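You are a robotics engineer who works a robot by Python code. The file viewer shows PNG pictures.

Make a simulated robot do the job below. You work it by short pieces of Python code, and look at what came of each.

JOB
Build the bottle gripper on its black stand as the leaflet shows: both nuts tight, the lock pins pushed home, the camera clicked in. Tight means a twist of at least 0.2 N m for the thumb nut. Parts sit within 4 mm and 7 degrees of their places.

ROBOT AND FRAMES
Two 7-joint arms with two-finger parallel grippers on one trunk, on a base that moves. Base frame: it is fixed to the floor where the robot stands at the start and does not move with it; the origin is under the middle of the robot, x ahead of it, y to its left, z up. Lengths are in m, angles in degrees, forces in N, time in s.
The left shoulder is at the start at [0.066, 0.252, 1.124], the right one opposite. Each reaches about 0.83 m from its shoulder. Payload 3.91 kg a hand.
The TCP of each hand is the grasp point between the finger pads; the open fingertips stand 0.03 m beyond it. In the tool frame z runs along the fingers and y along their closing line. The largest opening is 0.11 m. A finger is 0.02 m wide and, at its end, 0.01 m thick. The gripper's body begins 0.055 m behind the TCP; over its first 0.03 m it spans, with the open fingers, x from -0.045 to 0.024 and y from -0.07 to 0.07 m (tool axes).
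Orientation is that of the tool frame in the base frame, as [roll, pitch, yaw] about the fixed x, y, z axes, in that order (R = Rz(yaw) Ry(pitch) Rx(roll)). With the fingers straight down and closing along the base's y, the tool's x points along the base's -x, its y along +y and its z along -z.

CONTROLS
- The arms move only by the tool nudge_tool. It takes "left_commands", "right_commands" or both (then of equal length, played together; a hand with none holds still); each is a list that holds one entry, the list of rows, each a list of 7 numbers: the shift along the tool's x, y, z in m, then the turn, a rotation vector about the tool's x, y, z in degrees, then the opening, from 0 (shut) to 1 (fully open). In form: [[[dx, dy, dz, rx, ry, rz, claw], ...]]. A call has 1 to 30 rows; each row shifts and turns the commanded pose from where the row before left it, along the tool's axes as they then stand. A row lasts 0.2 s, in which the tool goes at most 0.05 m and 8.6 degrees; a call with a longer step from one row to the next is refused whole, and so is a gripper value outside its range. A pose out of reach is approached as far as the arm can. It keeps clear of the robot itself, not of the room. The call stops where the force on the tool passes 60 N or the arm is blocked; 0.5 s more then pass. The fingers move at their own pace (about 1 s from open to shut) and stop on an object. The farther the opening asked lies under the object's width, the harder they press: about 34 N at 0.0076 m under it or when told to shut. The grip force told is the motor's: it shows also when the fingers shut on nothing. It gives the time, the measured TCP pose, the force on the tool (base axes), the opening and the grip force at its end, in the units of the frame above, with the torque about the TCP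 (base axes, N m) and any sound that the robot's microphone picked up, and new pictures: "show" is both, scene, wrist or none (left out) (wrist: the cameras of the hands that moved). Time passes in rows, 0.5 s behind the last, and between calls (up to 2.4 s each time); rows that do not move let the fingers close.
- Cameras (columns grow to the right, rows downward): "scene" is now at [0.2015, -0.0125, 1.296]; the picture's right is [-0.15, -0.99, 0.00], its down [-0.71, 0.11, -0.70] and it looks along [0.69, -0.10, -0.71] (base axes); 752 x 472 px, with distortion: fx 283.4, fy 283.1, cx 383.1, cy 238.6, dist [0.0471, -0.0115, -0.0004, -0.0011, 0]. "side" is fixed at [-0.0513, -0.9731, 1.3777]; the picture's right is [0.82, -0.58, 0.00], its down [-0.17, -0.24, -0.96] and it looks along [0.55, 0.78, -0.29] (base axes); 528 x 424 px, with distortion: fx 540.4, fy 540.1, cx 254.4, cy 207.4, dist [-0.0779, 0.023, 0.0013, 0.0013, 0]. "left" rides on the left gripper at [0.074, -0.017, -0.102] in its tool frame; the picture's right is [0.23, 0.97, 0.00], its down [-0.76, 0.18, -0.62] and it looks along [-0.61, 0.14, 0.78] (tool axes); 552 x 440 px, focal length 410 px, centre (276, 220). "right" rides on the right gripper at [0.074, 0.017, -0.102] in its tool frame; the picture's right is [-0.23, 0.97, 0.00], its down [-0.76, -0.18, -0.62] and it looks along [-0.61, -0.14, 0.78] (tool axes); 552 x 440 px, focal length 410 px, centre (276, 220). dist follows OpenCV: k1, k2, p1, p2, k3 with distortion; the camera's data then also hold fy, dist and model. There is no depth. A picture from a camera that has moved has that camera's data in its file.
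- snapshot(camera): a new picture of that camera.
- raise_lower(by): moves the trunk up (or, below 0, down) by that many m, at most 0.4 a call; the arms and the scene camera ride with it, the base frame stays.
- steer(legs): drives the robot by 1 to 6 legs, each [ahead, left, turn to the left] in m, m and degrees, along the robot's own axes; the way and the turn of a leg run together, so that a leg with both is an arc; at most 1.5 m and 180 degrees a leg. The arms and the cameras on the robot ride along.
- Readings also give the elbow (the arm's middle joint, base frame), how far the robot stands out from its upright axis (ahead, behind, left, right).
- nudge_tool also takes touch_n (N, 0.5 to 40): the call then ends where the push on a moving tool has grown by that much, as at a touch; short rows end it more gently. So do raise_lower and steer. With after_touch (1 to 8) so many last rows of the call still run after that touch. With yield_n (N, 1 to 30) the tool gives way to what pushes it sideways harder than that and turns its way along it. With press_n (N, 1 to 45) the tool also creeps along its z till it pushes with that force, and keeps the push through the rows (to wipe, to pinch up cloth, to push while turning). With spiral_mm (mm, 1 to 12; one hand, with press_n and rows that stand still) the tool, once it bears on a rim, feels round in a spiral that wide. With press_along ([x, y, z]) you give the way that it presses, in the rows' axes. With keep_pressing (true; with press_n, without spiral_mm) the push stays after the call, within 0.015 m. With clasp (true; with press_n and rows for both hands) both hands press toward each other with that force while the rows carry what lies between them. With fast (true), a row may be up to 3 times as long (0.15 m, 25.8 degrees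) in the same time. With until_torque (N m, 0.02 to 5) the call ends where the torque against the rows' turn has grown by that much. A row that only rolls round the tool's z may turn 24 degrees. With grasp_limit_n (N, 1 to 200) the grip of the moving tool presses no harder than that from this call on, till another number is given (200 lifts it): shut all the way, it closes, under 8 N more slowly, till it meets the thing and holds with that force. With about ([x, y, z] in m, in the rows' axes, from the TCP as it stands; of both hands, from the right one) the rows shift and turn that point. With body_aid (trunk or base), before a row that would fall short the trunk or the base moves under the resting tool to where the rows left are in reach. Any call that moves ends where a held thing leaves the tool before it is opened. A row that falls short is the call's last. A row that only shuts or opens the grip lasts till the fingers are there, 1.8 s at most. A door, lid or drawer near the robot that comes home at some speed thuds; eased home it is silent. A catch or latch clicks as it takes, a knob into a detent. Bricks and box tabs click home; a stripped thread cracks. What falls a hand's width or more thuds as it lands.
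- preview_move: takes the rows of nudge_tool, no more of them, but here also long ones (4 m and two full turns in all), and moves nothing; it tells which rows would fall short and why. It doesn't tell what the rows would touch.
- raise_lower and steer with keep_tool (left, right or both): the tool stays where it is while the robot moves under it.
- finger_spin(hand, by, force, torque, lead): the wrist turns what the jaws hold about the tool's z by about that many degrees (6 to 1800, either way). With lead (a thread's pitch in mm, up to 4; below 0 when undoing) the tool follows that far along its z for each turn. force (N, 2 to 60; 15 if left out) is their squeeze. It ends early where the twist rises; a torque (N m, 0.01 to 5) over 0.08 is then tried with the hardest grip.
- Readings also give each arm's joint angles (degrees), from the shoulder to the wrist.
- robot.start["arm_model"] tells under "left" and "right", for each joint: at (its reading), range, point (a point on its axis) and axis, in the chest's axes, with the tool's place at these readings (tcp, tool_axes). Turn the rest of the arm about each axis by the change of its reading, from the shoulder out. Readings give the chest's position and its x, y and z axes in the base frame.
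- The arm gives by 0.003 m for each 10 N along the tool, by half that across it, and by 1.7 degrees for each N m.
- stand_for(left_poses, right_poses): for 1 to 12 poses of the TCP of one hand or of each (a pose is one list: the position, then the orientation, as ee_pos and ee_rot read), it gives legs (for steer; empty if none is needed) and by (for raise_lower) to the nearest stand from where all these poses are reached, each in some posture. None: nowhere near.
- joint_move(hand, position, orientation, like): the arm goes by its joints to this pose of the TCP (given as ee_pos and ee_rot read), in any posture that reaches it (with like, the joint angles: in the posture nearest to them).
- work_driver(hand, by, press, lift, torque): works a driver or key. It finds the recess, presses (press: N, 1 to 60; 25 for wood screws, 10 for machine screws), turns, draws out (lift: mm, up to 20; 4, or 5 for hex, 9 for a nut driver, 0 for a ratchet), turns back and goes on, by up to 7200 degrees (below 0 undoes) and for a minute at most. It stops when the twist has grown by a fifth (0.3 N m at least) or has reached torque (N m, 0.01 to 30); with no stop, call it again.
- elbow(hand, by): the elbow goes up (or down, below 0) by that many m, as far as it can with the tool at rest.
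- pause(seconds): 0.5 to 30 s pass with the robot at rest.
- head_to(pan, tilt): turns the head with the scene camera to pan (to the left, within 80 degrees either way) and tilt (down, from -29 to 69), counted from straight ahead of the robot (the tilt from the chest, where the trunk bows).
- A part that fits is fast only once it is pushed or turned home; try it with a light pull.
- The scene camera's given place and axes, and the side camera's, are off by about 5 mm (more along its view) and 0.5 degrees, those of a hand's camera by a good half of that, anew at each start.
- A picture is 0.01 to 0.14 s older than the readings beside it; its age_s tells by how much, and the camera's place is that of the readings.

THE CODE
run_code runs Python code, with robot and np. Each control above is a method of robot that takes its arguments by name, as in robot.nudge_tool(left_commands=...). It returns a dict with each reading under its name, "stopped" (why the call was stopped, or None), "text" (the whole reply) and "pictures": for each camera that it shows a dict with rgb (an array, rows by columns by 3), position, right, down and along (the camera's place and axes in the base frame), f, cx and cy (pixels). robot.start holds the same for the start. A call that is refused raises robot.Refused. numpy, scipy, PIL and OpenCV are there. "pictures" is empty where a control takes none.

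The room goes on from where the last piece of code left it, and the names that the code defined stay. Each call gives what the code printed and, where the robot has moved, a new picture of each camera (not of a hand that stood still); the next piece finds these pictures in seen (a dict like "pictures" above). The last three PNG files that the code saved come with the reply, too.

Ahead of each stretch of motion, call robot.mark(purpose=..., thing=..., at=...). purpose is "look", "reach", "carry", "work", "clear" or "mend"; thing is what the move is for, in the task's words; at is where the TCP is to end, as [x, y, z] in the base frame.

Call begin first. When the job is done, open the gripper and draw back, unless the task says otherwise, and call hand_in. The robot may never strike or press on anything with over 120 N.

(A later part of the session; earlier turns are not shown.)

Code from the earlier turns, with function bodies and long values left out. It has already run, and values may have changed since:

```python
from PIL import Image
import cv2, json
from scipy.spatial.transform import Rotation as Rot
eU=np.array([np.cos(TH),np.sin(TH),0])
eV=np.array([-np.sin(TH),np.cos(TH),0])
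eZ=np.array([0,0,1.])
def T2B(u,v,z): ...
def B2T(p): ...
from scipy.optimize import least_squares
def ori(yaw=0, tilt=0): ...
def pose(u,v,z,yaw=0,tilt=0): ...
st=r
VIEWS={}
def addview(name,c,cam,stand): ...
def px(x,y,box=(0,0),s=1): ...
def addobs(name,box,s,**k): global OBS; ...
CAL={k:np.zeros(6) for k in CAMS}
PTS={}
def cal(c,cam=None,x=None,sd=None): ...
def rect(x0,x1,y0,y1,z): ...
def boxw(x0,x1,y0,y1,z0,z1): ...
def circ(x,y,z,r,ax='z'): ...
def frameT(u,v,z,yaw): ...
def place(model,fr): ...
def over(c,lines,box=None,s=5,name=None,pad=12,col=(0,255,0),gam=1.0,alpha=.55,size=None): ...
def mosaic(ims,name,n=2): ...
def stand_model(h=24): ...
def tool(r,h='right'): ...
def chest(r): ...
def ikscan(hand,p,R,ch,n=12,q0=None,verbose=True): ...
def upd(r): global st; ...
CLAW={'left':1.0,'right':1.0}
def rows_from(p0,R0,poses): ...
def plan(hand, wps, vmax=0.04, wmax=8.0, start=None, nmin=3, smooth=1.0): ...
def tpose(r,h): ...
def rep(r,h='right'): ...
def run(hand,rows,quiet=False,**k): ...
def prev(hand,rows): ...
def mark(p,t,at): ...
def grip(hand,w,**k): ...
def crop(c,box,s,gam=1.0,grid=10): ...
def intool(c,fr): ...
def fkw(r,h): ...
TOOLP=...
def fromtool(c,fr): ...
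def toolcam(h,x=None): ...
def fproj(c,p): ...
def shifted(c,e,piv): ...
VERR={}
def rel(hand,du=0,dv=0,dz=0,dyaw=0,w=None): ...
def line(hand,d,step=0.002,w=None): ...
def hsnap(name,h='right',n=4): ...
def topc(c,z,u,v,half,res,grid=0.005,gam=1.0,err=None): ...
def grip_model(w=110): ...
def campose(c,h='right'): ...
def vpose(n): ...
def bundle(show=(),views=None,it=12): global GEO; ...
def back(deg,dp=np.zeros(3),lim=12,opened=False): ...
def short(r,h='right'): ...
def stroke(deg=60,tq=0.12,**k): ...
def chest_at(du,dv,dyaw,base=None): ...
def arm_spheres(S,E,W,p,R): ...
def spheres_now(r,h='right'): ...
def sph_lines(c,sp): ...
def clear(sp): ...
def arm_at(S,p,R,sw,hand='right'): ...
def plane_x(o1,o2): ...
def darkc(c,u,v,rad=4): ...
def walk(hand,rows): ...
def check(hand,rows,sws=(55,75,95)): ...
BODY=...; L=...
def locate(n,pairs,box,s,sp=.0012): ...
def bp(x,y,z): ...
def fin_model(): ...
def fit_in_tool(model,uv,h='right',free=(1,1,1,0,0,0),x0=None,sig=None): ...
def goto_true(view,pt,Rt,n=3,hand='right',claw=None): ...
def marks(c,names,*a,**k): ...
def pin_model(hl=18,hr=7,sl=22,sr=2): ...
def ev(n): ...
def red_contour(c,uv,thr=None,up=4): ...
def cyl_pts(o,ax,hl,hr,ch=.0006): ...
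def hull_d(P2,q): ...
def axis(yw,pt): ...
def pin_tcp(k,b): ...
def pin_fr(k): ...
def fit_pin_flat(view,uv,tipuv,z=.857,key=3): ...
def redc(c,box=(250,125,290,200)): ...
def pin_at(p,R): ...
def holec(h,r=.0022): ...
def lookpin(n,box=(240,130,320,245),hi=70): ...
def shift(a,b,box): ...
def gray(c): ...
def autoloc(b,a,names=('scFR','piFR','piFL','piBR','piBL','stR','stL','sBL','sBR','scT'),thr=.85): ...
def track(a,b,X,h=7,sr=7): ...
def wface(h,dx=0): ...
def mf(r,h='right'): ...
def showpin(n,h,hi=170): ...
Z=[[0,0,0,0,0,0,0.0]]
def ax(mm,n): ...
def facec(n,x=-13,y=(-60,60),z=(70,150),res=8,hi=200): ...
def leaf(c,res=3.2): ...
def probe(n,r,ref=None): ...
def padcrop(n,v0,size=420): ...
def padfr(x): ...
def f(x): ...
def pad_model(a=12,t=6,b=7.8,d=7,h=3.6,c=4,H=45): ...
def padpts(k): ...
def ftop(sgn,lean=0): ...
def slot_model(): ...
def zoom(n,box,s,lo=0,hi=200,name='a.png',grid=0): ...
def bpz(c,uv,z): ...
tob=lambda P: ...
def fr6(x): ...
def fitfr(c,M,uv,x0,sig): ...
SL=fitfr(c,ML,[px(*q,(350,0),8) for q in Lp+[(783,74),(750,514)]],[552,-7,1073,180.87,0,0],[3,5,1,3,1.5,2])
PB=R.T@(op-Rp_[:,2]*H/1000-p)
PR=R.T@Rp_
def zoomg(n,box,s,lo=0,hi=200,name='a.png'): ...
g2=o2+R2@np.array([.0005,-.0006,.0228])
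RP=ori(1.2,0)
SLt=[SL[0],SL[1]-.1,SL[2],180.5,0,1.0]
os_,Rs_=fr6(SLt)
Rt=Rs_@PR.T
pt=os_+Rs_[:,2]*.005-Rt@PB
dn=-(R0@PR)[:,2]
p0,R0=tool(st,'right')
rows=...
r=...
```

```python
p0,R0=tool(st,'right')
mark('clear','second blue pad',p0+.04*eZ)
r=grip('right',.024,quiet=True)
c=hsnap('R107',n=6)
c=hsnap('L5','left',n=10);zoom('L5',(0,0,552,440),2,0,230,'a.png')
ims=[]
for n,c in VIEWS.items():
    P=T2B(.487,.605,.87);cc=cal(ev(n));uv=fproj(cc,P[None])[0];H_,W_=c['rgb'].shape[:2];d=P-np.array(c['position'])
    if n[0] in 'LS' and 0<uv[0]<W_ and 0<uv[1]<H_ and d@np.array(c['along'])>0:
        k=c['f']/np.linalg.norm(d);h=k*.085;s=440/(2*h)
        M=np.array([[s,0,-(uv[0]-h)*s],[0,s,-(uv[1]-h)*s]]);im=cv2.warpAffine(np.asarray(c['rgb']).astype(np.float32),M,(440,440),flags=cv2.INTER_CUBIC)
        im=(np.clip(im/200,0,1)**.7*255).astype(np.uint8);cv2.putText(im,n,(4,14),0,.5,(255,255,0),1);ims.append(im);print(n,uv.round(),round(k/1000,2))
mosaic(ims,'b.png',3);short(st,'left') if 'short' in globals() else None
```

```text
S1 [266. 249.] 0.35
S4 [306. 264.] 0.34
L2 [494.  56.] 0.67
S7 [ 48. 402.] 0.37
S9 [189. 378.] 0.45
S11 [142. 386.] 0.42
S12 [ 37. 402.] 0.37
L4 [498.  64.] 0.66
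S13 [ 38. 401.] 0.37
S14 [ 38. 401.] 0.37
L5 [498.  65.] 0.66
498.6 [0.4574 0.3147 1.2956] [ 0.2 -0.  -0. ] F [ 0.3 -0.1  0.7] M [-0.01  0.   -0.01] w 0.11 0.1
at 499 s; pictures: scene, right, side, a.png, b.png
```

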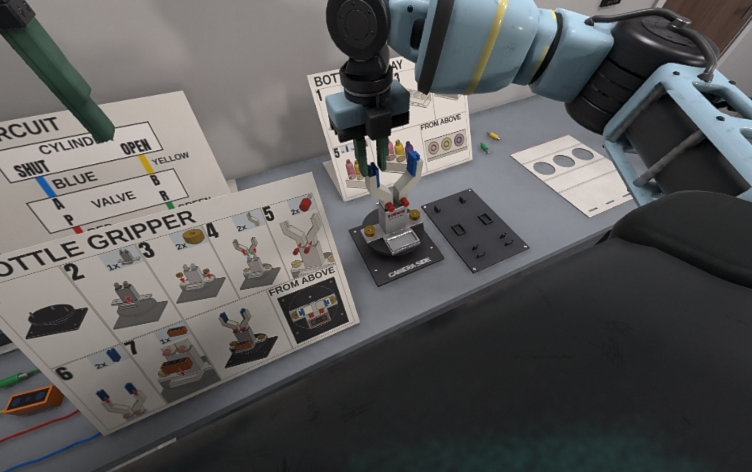

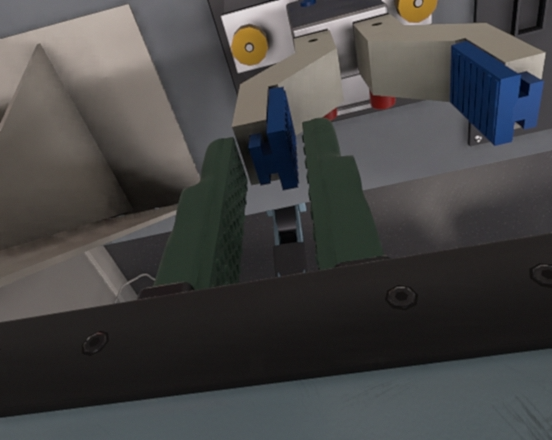

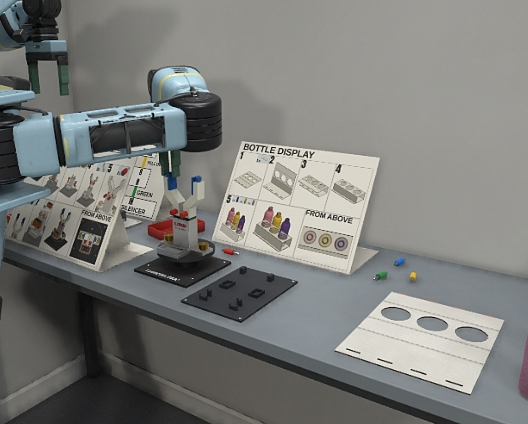

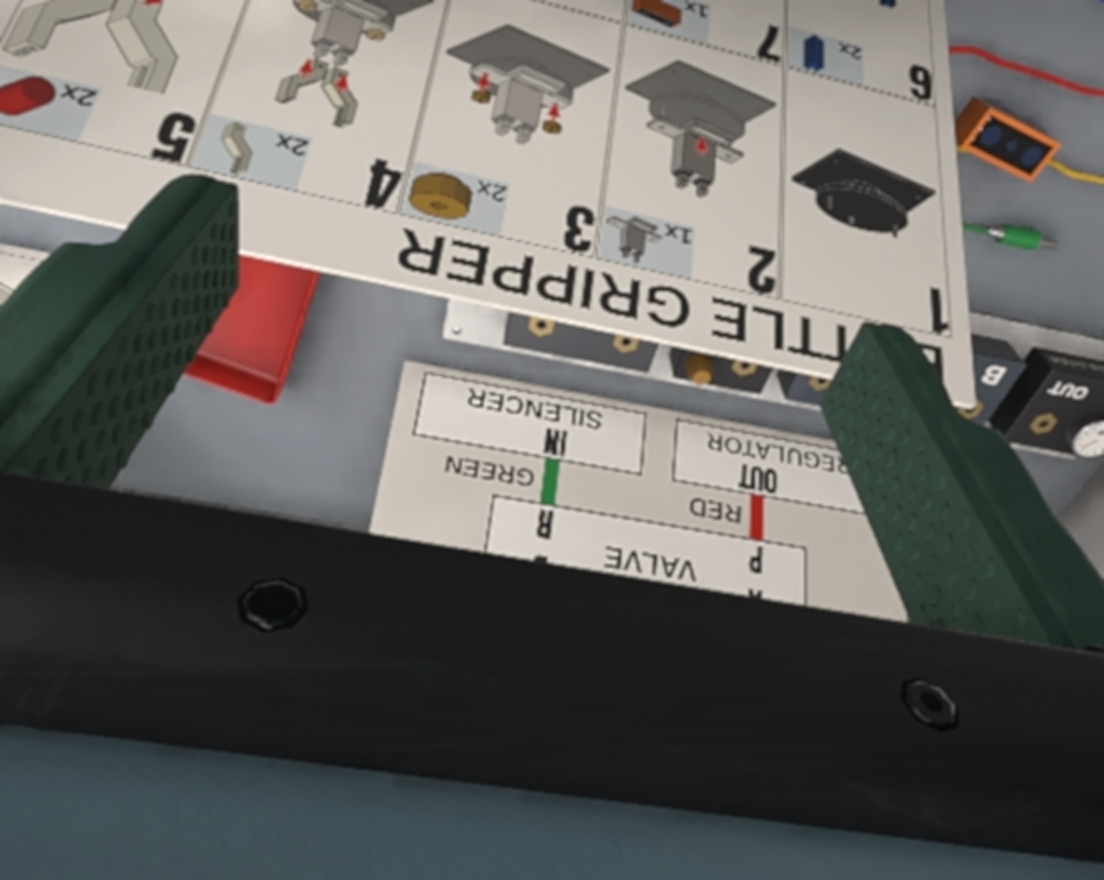

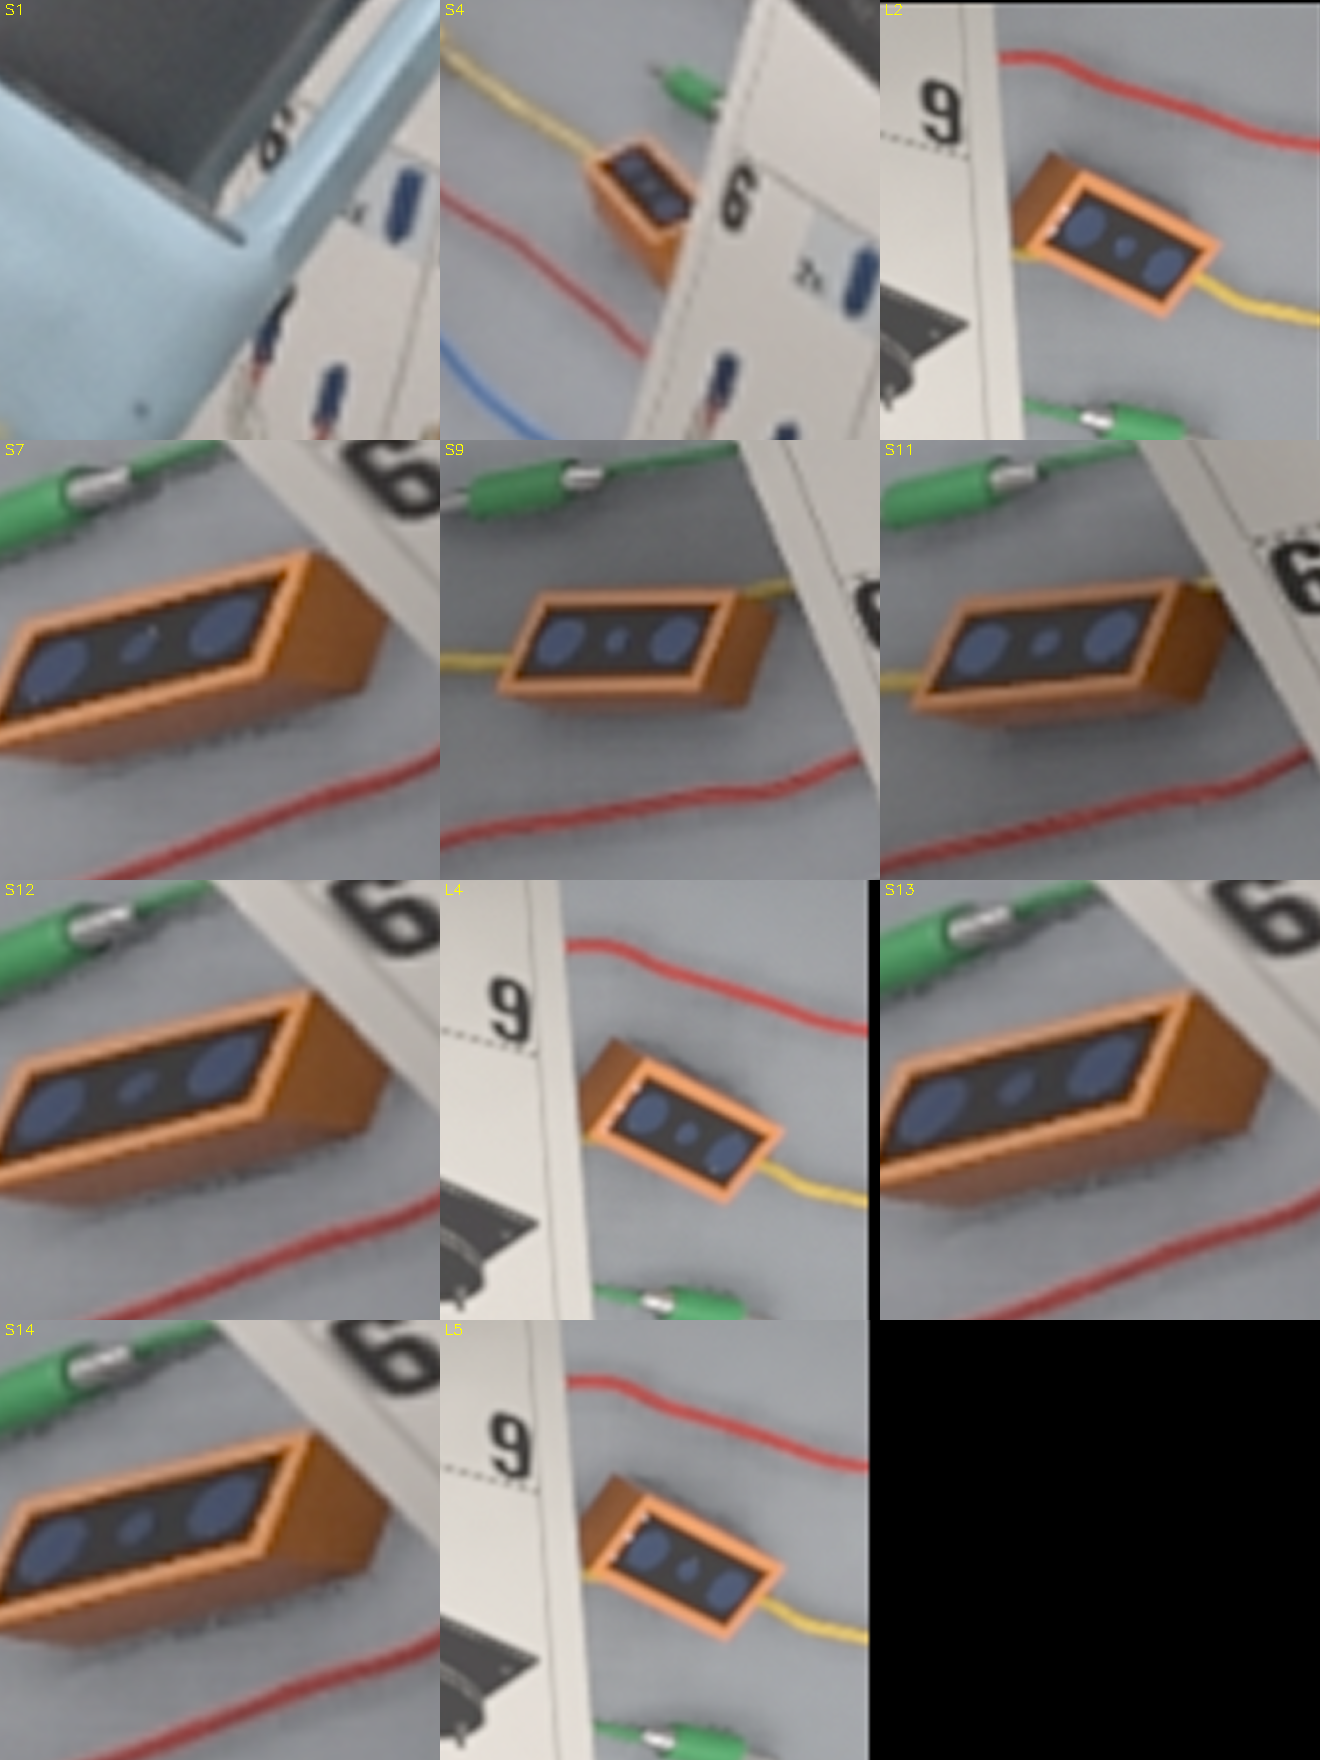

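```python
def tilepx(n,q):
    c=VIEWS[n];P=T2B(.487,.605,.87);uv=fproj(cal(ev(n)),P[None])[0];h=c['f']/np.linalg.norm(P-np.array(c['position']))*.085;s=440/(2*h);return (q[0]/s+uv[0]-h,q[1]/s+uv[1]-h)
obs={'L5':([(-1,-1,0),(-1,1,0),(1,1,0),(1,-1,0),(-1,-1,-1)],[(207,173),(345,246),(288,320),(154,252),(175,154)]),
'S9':([(1,1,0),(1,-1,0),(-1,-1,0),(-1,1,0),(-1,-1,-1),(1,-1,-1)],[(101,150),(295,152),(264,253),(56,251),(307,270),(337,174)]),
'S14':([(1,1,0),(1,-1,0),(-1,-1,0),(-1,-1,-1),(1,-1,-1),(-1,1,-1)],[(20,182),(314,110),(265,235),(365,255),(391,185),(75,328)])}
for n in obs:
    def f(x):
        o_,R_=frameT(x[0]/1000,x[1]/1000,.8505+x[5]/1000,x[2]);return np.r_[(fproj(cal(ev(n)),o_+(np.array(obs[n][0])*x[3:6]/1000)@R_.T)-np.array([tilepx(n,q) for q in obs[n][1]])).ravel()]
    s_=least_squares(f,[487,605,-20,14,29,30]);print(n,s_.x.round(1),np.std(s_.fun).round(2))
    if n=='L5': CX=s_.x
print(CAL)
oc,Rc=frameT(CX[0]/1000,CX[1]/1000,.8505+CX[5]/1000,CX[2]);RC=ori(CX[2],20)
gc=oc-.011*eZ-RC[:,2]*.022;print(B2T(gc))
lrows=plan('left',[(T2B(.435,.60,1.14),ori(CX[2]*.8,17),.09),(gc-RC[:,2]*.055,RC,.085)],vmax=.035)
print([B2T(p).round(3) for p,R in walk('left',lrows)],check('left',lrows));prev('left',lrows)
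```

```text
L5 [492.1 616.   -9.6  12.8  28.   24.8] 0.36
S9 [492.7 614.4 -10.6  13.   28.6  25.1] 0.43
S14 [492.5 616.9 -12.4  11.   28.6  24.6] 1.84
{'scene': array([-0.    ,  0.0003, -0.0029,  0.    , -0.0126,  0.0033]), 'side': array([ 0.0029,  0.0002, -0.0024,  0.0044,  0.0008,  0.0004]), 'left': array([ 0.0003,  0.0016,  0.0022,  0.0008, -0.0066, -0.0043]), 'right': array([ 0.0004,  0.0014, -0.002 , -0.0035,  0.0065, -0.0015])}
[0.4846 0.6172 0.885 ]
[array([0.457, 0.324, 1.29 ]), array([0.455, 0.344, 1.28 ]), array([0.453, 0.373, 1.264]), array([0.451, 0.402, 1.248]), array([0.448, 0.431, 1.232]), array([0.446, 0.46 , 1.216]), array([0.444, 0.49 , 1.2  ]), array([0.441, 0.519, 1.184]), array([0.439, 0.548, 1.168]), array([0.437, 0.576, 1.152]), array([0.438, 0.596, 1.13 ]), array([0.441, 0.604, 1.1  ]), array([0.446, 0.607, 1.068]), array([0.451, 0.611, 1.035]), array([0.456, 0.614, 1.002]), array([0.461, 0.617, 0.969]), array([0.464, 0.619, 0.948]), array([0.466, 0.62 , 0.937])] {'grip': 0.053, 'disp': 0.515, 'air': 0.284, 'wall': 0.455}
18 every row is in reach
at 499 s; pictures: scene, side
```

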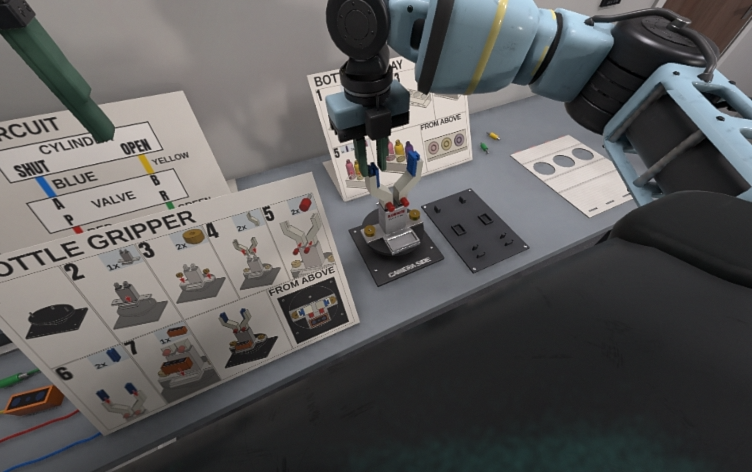

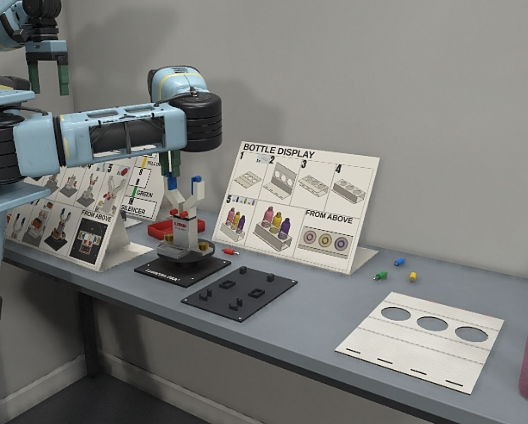

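```python
gc=oc-.0056*eZ-RC[:,2]*.0245
lrows=plan('left',[(T2B(.435,.605,1.14),ori(CX[2]*.8,17),.09),(gc-RC[:,2]*.04,RC,.08)],vmax=.035)
p0,R0=tool(st,'right')
rrows=plan('right',[(p0+.04*eZ,None,.03),(T2B(.52,-.12,1.17),ori(180,0),.03)],vmax=.02,smooth=.8)
rrows+=[[0,0,0,0,0,0,rrows[-1][6]]]*(len(lrows)-len(rrows))
mark('reach','camera',gc)
r=upd(robot.nudge_tool(left_commands=[lrows],right_commands=[rrows]));CLAW['left']=lrows[-1][6];CLAW['right']=rrows[-1][6];rep(r,'left');rep(r,'right')
c=hsnap('L6','left',n=8);hsnap('R108',n=6)
def cam_model(a=13,b=28,h=25):
    pr=np.array([[-a,-b],[-a,b],[a,b],[a,-b],[-a,-b]],float);return [np.c_[pr,np.full(5,z)] for z in(0,-h)]+[np.array([[*q,0],[*q,-h]]) for q in pr[:4]]
over(c,place(cam_model(),(oc,Rc)),box=(110,40,440,240),s=4,name='a.png',gam=.8,alpha=.4)
```

```text
t 502.8 left [0.4704 0.6194 0.9281] [-9.8 20.   0.1] F [-0.5  0.5  0. ] M [-0.02  0.03  0.  ] w 0.0799 gf 0.1 q [104.3, 84.1, -110.1, 113.0, 72.4, -52.2, 24.8] elb [0.14 0.75 1.21] stop None
    ["left joints allow a turn about the tool's z of: [190.0, -140.0]", "right joints allow a turn about the tool's z of: [300.0, -40.0]"]
t 502.8 right [ 0.5201 -0.1199  1.171 ] [-179.7    0.     0.2] F [-0.1  0.3  0. ] M [-0.03 -0.01  0.01] w 0.0305 gf 0.0 q [115.5, 51.4, -80.2, 99.5, 99.2, -106.3, -130.3] elb [ 0.3  -0.33  1.27] stop None
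    ["left joints allow a turn about the tool's z of: [190.0, -140.0]", "right joints allow a turn about the tool's z of: [300.0, -40.0]"]
at 503 s; pictures: scene, right, left, side, a.png
```

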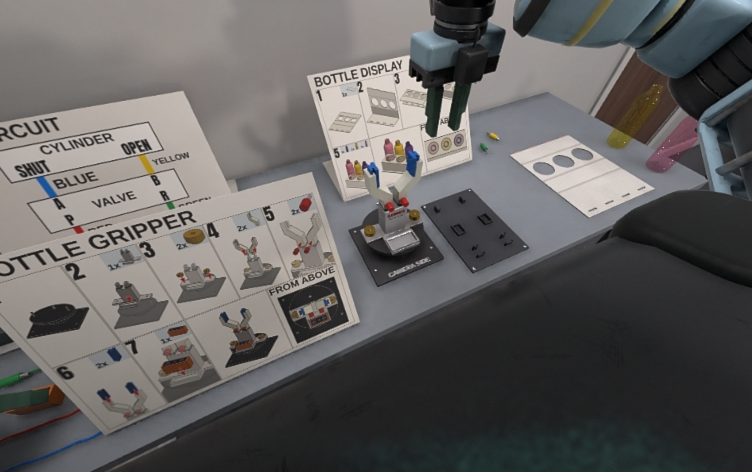

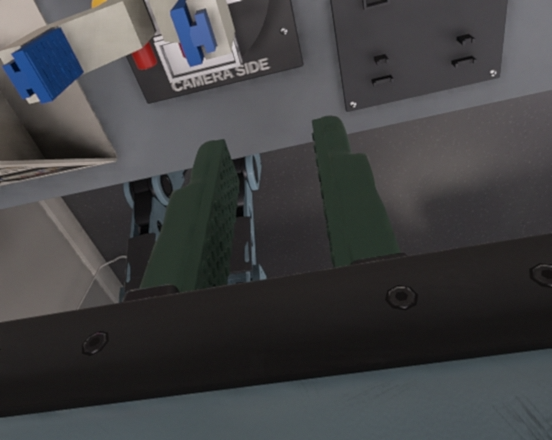

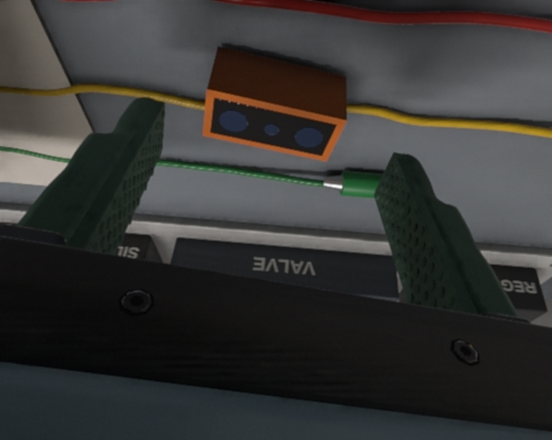

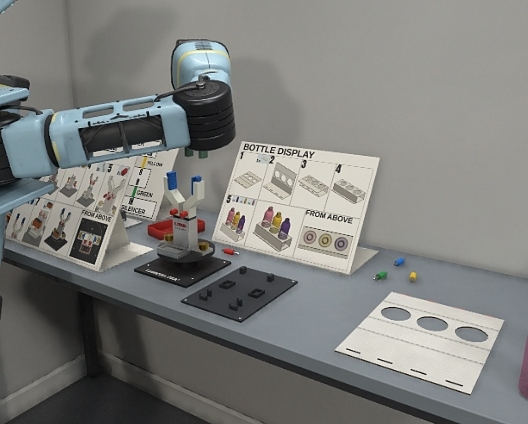

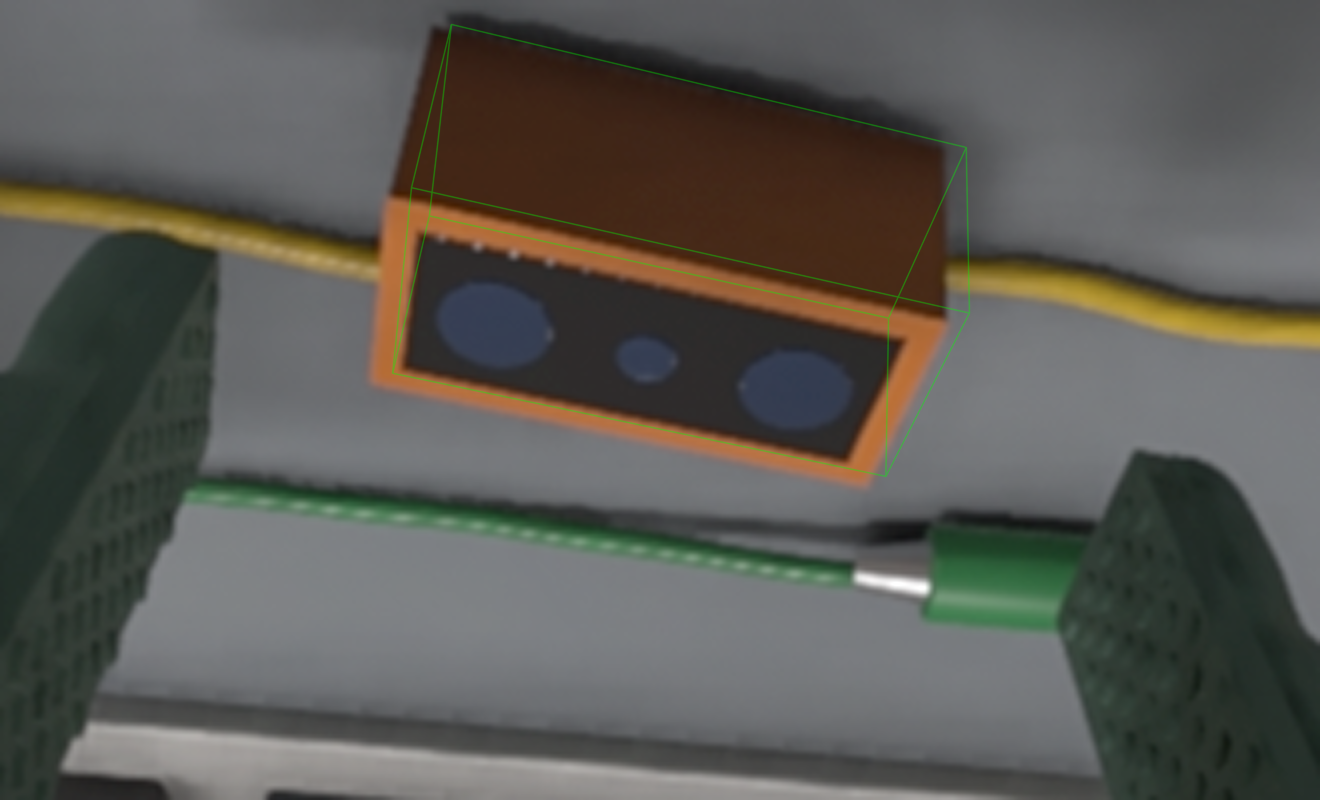

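```python
MC=np.array([(-1,-1,0),(-1,1,0),(1,1,0),(1,-1,0),(-1,-1,-1),(-1,1,-1)])
uv=np.array([px(*q,(110,40),4) for q in[(388,197),(949,322),(868,487),(370,385),(433,27),(944,149)]])
def f(x):
    o_,R_=frameT(x[0]/1000,x[1]/1000,.8505+x[5]/1000,x[2]);return (fproj(cal(VIEWS['L6']),o_+(MC*x[3:6]/1000)@R_.T)-uv).ravel()
s_=least_squares(f,CX);print(s_.x.round(2),np.std(s_.fun).round(2));CX=s_.x
oc,Rc=frameT(CX[0]/1000,CX[1]/1000,.8505+CX[5]/1000,CX[2]);RC=ori(CX[2],20);gc=oc-.0056*eZ-RC[:,2]*.0245
VERR['L6']=np.zeros(6)
r=run('left',goto_true('L6',gc,RC,n=5,hand='left',claw=.068),touch_n=5)
c=hsnap('L7','left',n=6)
if not r['stopped']:
    r=grip('left',0,grasp_limit_n=200);c=hsnap('L8','left',n=6)
over(c,place(cam_model(*CX[3:6]),(oc,Rc)),box=(130,60,420,240),s=4.5,name='a.png',gam=.7,alpha=.4)
```

```text
[492.63 613.91  -9.58  13.18  28.01  26.1 ] 0.3
t 504.8 left [0.4849 0.6134 0.8951] [-9.2 19.7 -0.5] F [ 0.2 -0.2 -0.8] M [-0.01  0.05  0.  ] w 0.0678 gf 0.1 q [100.2, 79.3, -111.1, 108.0, 71.1, -47.2, 26.8] elb [0.17 0.74 1.21] stop None
    ["left joints allow a turn about the tool's z of: [200.0, -140.0]"]
t 505.8 left [0.4849 0.6134 0.8951] [-9.2 19.7 -0.5] F [ 0.4 -0.5 -0.5] M [ 0.03 -0.   -0.02] w 0.0549 gf 33.8 q [100.2, 79.3, -111.1, 108.0, 71.0, -47.2, 26.8] elb [0.17 0.74 1.21] stop None
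    ['left_mean force: [0.02, -0.44, -0.08]', 'right_mean force: [-0.31, 0.1, 0.03]', "left joints allow a turn about the tool's z of: [200.0, -140.0]"]
at 506 s; pictures: scene, left, side, a.png
```

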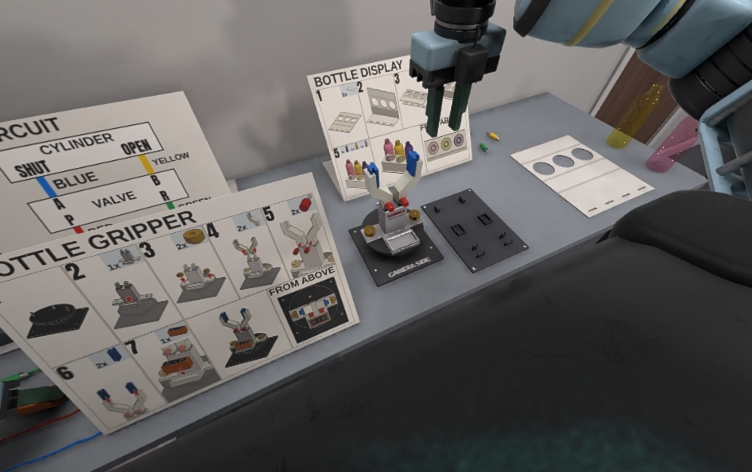

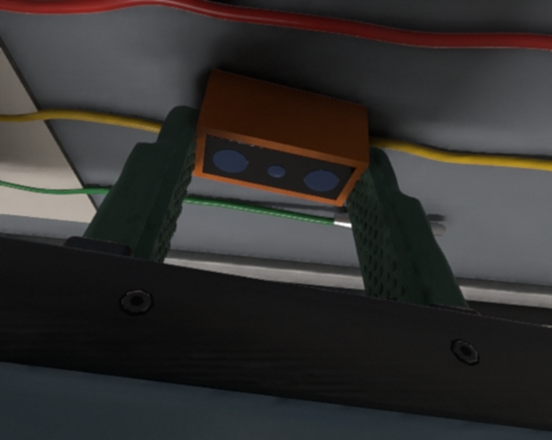

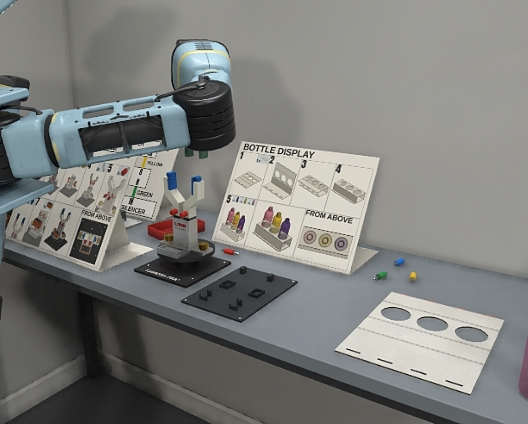

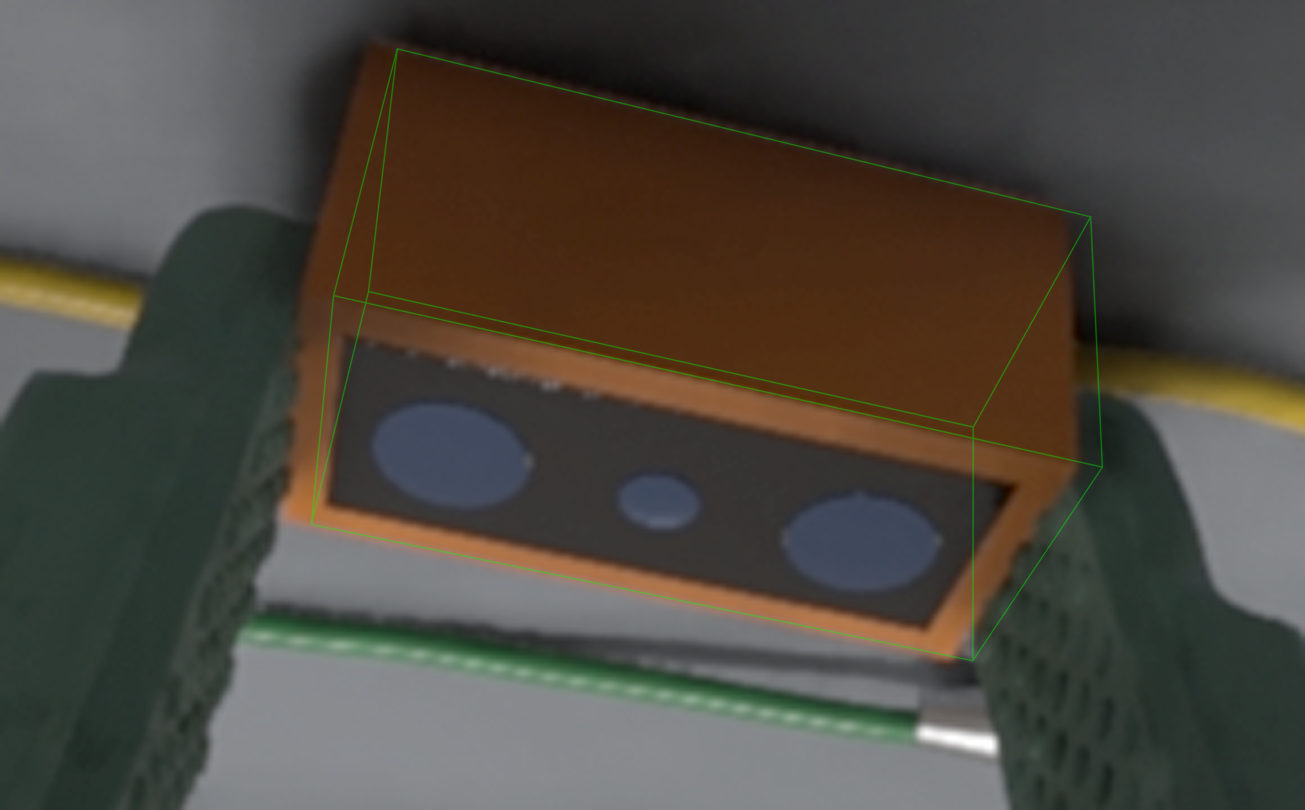

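```python
uv=np.array([px(*q,(130,60),4.5) for q in[(302,291),(1080,464),(952,663),(283,518),(370,37),(1069,212)]])
p,R=TOOLP['L8'];xc=fitfr(cal(VIEWS['L8']),MC*[13,28,26],uv,[CX[0],CX[1],876.5,-9.3,0,0],[2,3,.7,.5,.5,.5])
o_,R_=fr6(xc);CB=R.T@(o_-R_[:,2]*.026-p);CR=R.T@R_;print(CB)
pk_=T2B(.502,-.0507,.911);Rk=BODY[1]@CR.T;pt=pk_-Rk@CB
print(B2T(pt))
mark('carry','camera',pt-.007*eZ)
rows=plan('left',[(p+.04*eZ-.004*eU,None,None),(T2B(.405,.56,1.04),Rk,None),(T2B(.40,.27,1.05),Rk,None)],vmax=.03)
print([B2T(p).round(3) for p,R in walk('left',rows)],check('left',rows));prev('left',rows)
ch=chest(st);ch2=(ch[0]-.27*eV,ch[1]);ikscan('left',pt,Rk,ch2);
```

```text
[491.21 612.03 877.65  -9.88   0.04   0.03] res 1.03 sd [0.17 0.06 0.16 0.2  0.23 0.19]
[0.0086 0.0001 0.0431]
[ 0.4956 -0.0505  0.9544]
[array([0.484, 0.613, 0.905]), array([0.48 , 0.612, 0.923]), array([0.47 , 0.606, 0.949]), array([0.455, 0.595, 0.971]), array([0.439, 0.584, 0.993]), array([0.423, 0.573, 1.015]), array([0.411, 0.557, 1.032]), array([0.405, 0.534, 1.041]), array([0.404, 0.505, 1.042]), array([0.404, 0.476, 1.043]), array([0.403, 0.446, 1.044]), array([0.403, 0.417, 1.045]), array([0.402, 0.388, 1.046]), array([0.402, 0.358, 1.047]), array([0.401, 0.329, 1.048]), array([0.401, 0.299, 1.049]), array([0.4 , 0.28, 1.05]), array([0.4 , 0.27, 1.05])] {'grip': 0.033, 'disp': 0.424, 'air': 0.259, 'wall': 0.454}
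18 every row is in reach
  sw 15 [ 144.  -12. -152.  110.   89.  -23.  113.] margin -5 elbow [0.35 0.07 1.41]
  sw 30 [ 138.   -2. -144.  110.   83.  -35.  111.] margin 3 elbow [0.38 0.12 1.38]
  sw 45 [ 130.    7. -134.  110.   77.  -48.  108.] margin 13 elbow [0.39 0.17 1.34]
  sw 60 [ 120.   14. -123.  110.   72.  -60.  104.] margin 24 elbow [0.4  0.21 1.29]
  sw 75 [ 109.   20. -111.  110.   66.  -72.   99.] margin 34 elbow [0.4  0.24 1.24]
  sw 90 [ 97.  23. -97. 110.  59. -83.  93.] margin 32 elbow [0.4  0.25 1.18]
  sw 105 [ 84.  23. -83. 110.  51. -94.  85.] margin 21 elbow [0.38 0.25 1.11]
  sw 120 [  72.   20.  -69.  110.   42. -103.   77.] margin 12 elbow [0.36 0.24 1.06]
  sw 135 [  61.   14.  -57.  110.   31. -111.   66.] margin 4 elbow [0.33 0.21 1.01]
at 506 s; pictures: scene, side
```

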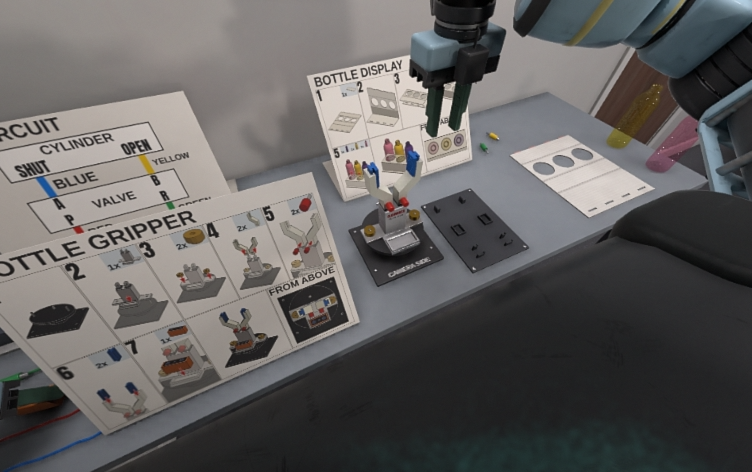

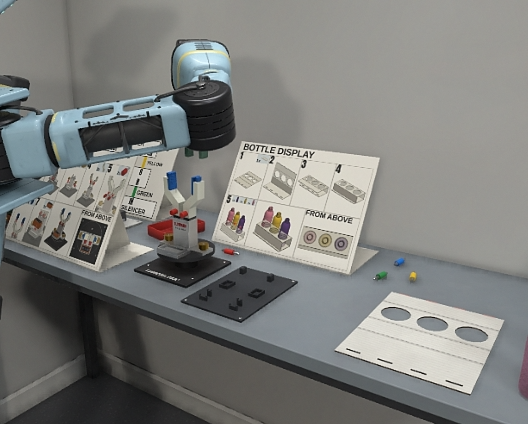

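```python
r=run('left',rows);c=hsnap('L9','left',n=6)
print(clear(spheres_now(st,'left')),clear(spheres_now(st,'right')))
if not r['stopped'] and st['left_grip_width']>.05:
    r=upd(robot.steer(legs=[[0,-0.28,0]]));rep(r,'left');print(r['robot x, y, heading'] if 'robot x, y, heading' in r else '')
    c=hsnap('L10','left',n=8)
    marks(c,['scFR','piFR','piFL','piBR','piBL','stR','stL','sBL','sBR','scT','sFL','sFR','scT4','tFL','gBR'],'a.png',(0,0,552,300),2.5)
```

```text
t 509.8 left [0.3984 0.2704 1.048 ] [ 1.3 20.1 -0.2] F [-1.4 -0.4 -0.8] M [-0.02 -0.02  0.  ] w 0.0549 gf 34.4 q [114.0, 32.2, -97.3, 136.7, 73.3, -88.1, 106.5] elb [0.38 0.57 1.26] stop None
    ["left joints allow a turn about the tool's z of: [280.0, -70.0]"]
{'grip': 0.069, 'disp': 0.424, 'air': 0.383, 'wall': 0.515} {'grip': 0.185, 'disp': 0.305, 'air': 0.486, 'wall': 0.344}
t 512.7 left [ 0.3984 -0.0093  1.0477] [ 1.4 20.1 -0.3] F [-0.7 -0.5 -0.3] M [ 0.01 -0.    0.02] w 0.0549 gf 33.8 q [114.0, 32.3, -97.4, 136.7, 73.3, -88.1, 106.5] elb [0.37 0.29 1.26] stop None
[0.0845, -0.0878, 20.2]
at 513 s; pictures: scene, right, left, side, a.png
```

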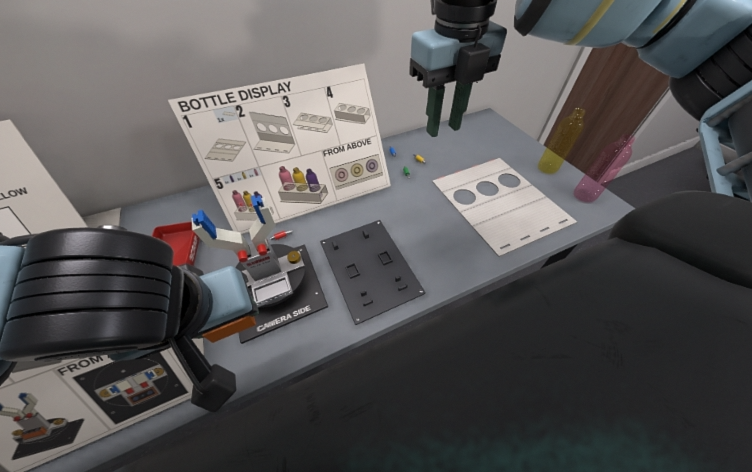

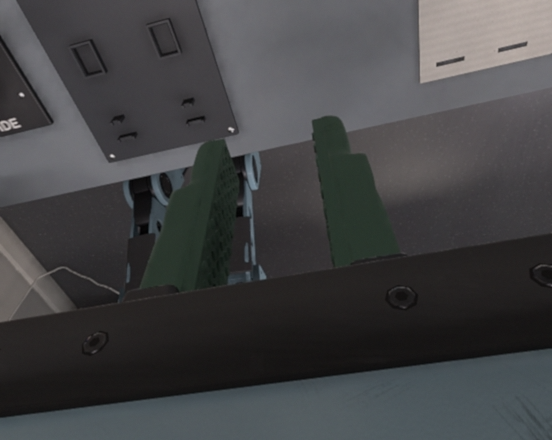

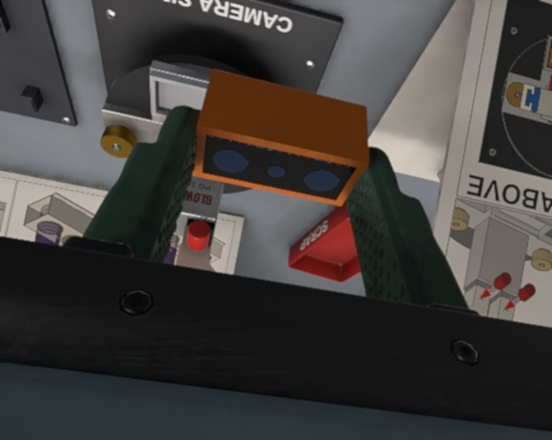

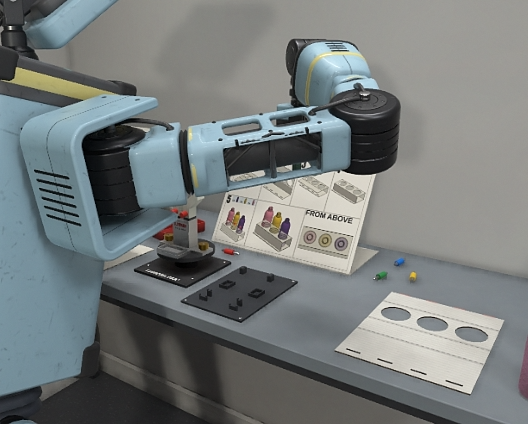

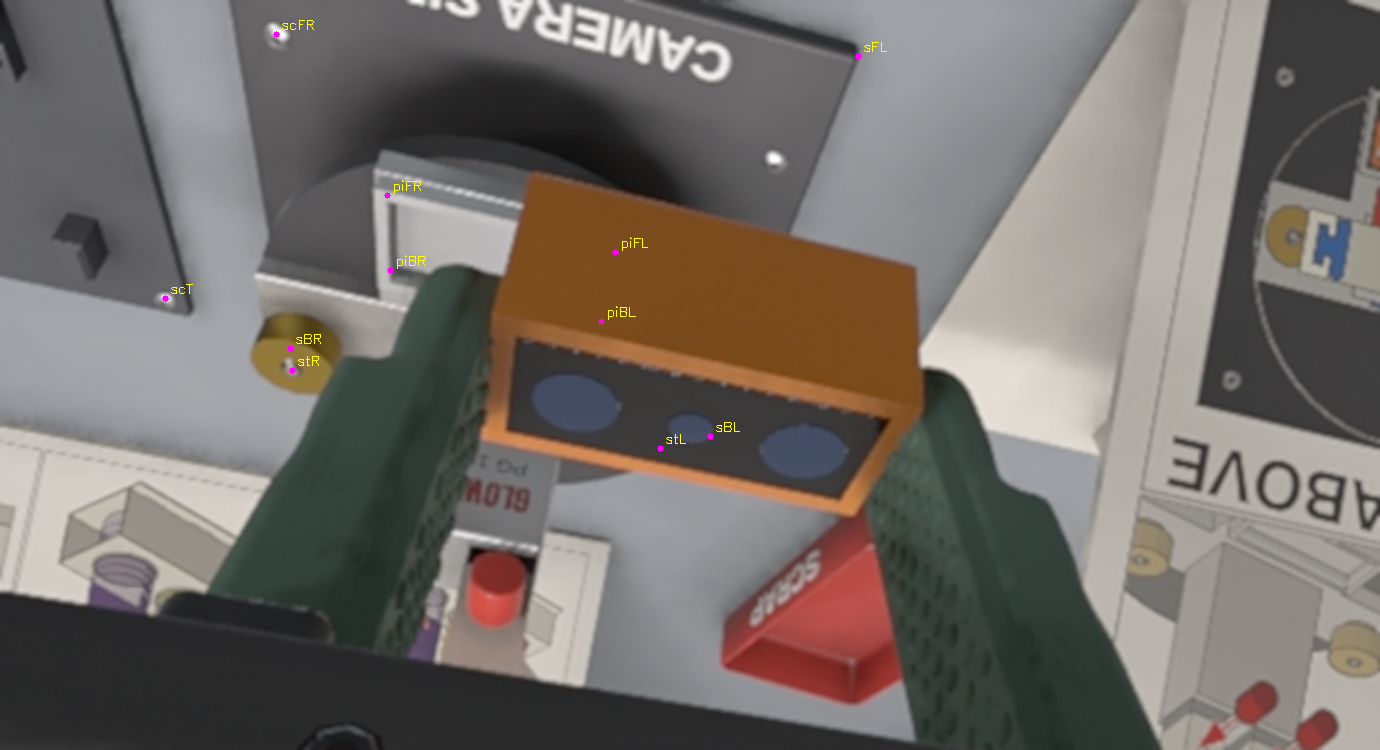

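```python
rows=plan('left',[(pt+.03*eZ-.012*eU,Rk,None),(pt+.006*eZ,Rk,None)],vmax=.022)
print([B2T(p).round(3) for p,R in walk('left',rows)],check('left',rows))
r=run('left',rows);c=hsnap('L11','left',n=12)
marks(c,['scFR','piFR','piFL','piBR','piBL','stR','stL','sBL','sBR','scT','sFL','sFR','pBR'],'a.png',(70,10,500,240),3.2)
```

```text
[array([ 0.403, -0.012,  1.044]), array([ 0.413, -0.017,  1.037]), array([ 0.428, -0.024,  1.025]), array([ 0.444, -0.031,  1.014]), array([ 0.459, -0.038,  1.003]), array([ 0.473, -0.045,  0.991]), array([ 0.486, -0.05 ,  0.977]), array([ 0.493, -0.051,  0.966]), array([ 0.496, -0.051,  0.96 ])] {'grip': 0.075, 'disp': 0.232, 'air': 0.378, 'wall': 0.443}
t 515.1 left [ 0.4962 -0.0476  0.9599] [ 1.5 19.8 -0.8] F [-0.1  0.  -0.8] M [ 0.    0.   -0.02] w 0.0549 gf 33.9 q [104.3, 23.8, -103.4, 112.3, 63.1, -77.8, 94.9] elb [0.4  0.25 1.21] stop None
    ["left joints allow a turn about the tool's z of: [280.0, -110.0]"]
at 515 s; pictures: scene, left, side, a.png
```

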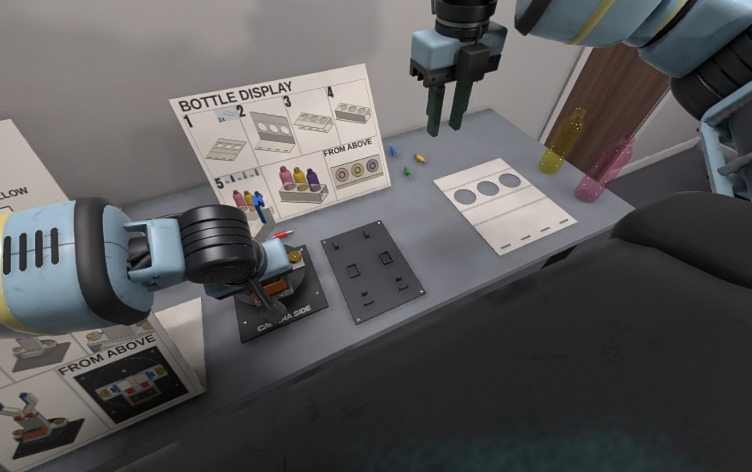

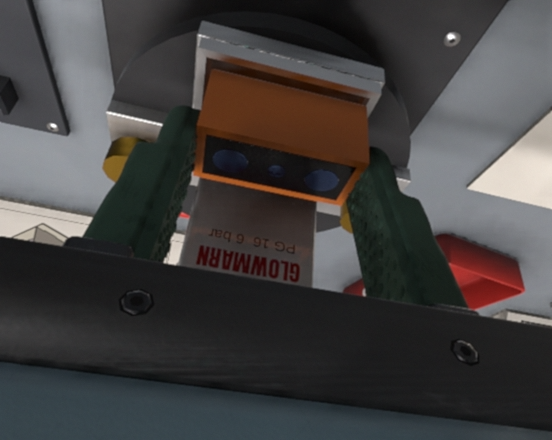

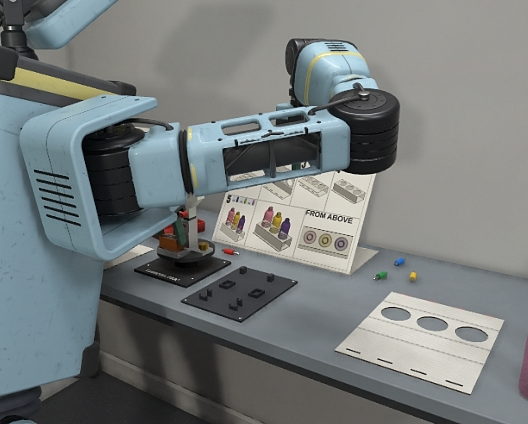

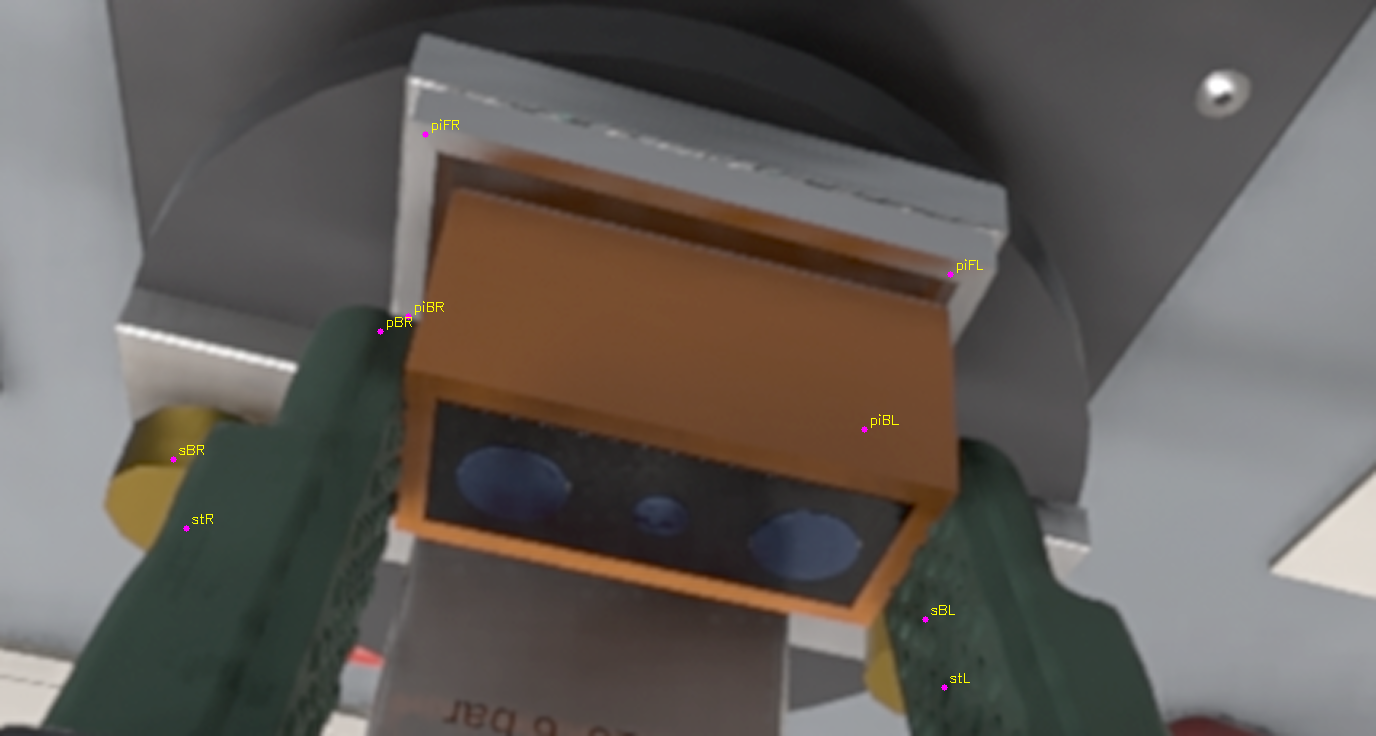

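```python
c=cal(VIEWS['L11']);p,R=TOOLP['L11']
for z in(.910,.911,.912):
    A=[tob(bpz(c,px(*q,(70,10),3.2),z)) for q in((437,152),(960,280),(409,114),(994,266))];print(z,np.round(A,1).tolist())
print('flange corners',[tob(bpz(c,px(*q,(70,10),3.2),.907)).round(1) for q in((117,327),(1088,548))])
print('cam foot',tob(p+R@CB).round(1),[tob(p+R@(CB+CR@np.array([-.013,s*.028,0]))).round(1) for s in(-1,1)],Rot.from_matrix(BODY[1].T@R@CR).as_euler('ZYX',degrees=True).round(2))
print({k:tob(PTS[k]).round(1) for k in('piFR','piFL','piBR','piBL')},[tob(q).round(1) for q in L[0]])
Image.fromarray(zoom('R80',(215,0,390,125),7,30,240,None)).save('a.png')
```

```text
0.91 [[-61.6, -28.2, 11.0], [-62.1, 32.0, 11.0], [-65.4, -31.5, 11.0], [-65.0, 34.8, 11.0]]
0.911 [[-62.4, -28.1, 12.0], [-62.8, 31.7, 12.0], [-66.2, -31.3, 12.0], [-65.8, 34.4, 12.0]]
0.912 [[-63.2, -27.9, 13.0], [-63.6, 31.3, 13.0], [-67.0, -31.2, 13.0], [-66.6, 34.0, 13.0]]
flange corners [array([-19.6, -68.3,   8. ]), array([-19.2,  70.7,   8. ])]
cam foot [-49.8   2.8  17.5] [array([-62.8, -25.2,  17.6]), array([-62.7,  30.8,  17.3])] [-0.15 -0.07 -0.25]
{'piFR': array([-64.9, -29.4,  12.9]), 'piFL': array([-64.3,  29.8,  13.3]), 'piBR': array([-36.2, -30.1,  10.5]), 'piBL': array([-36.1,  30. ,  11.6])} [array([-19.5, -70. ,   8. ]), array([ 19.5, -70. ,   8. ]), array([19.5, 70. ,  8. ]), array([-19.5,  70. ,   8. ]), array([-19.5, -70. ,   8. ])]
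at 515 s; pictures: a.png
```

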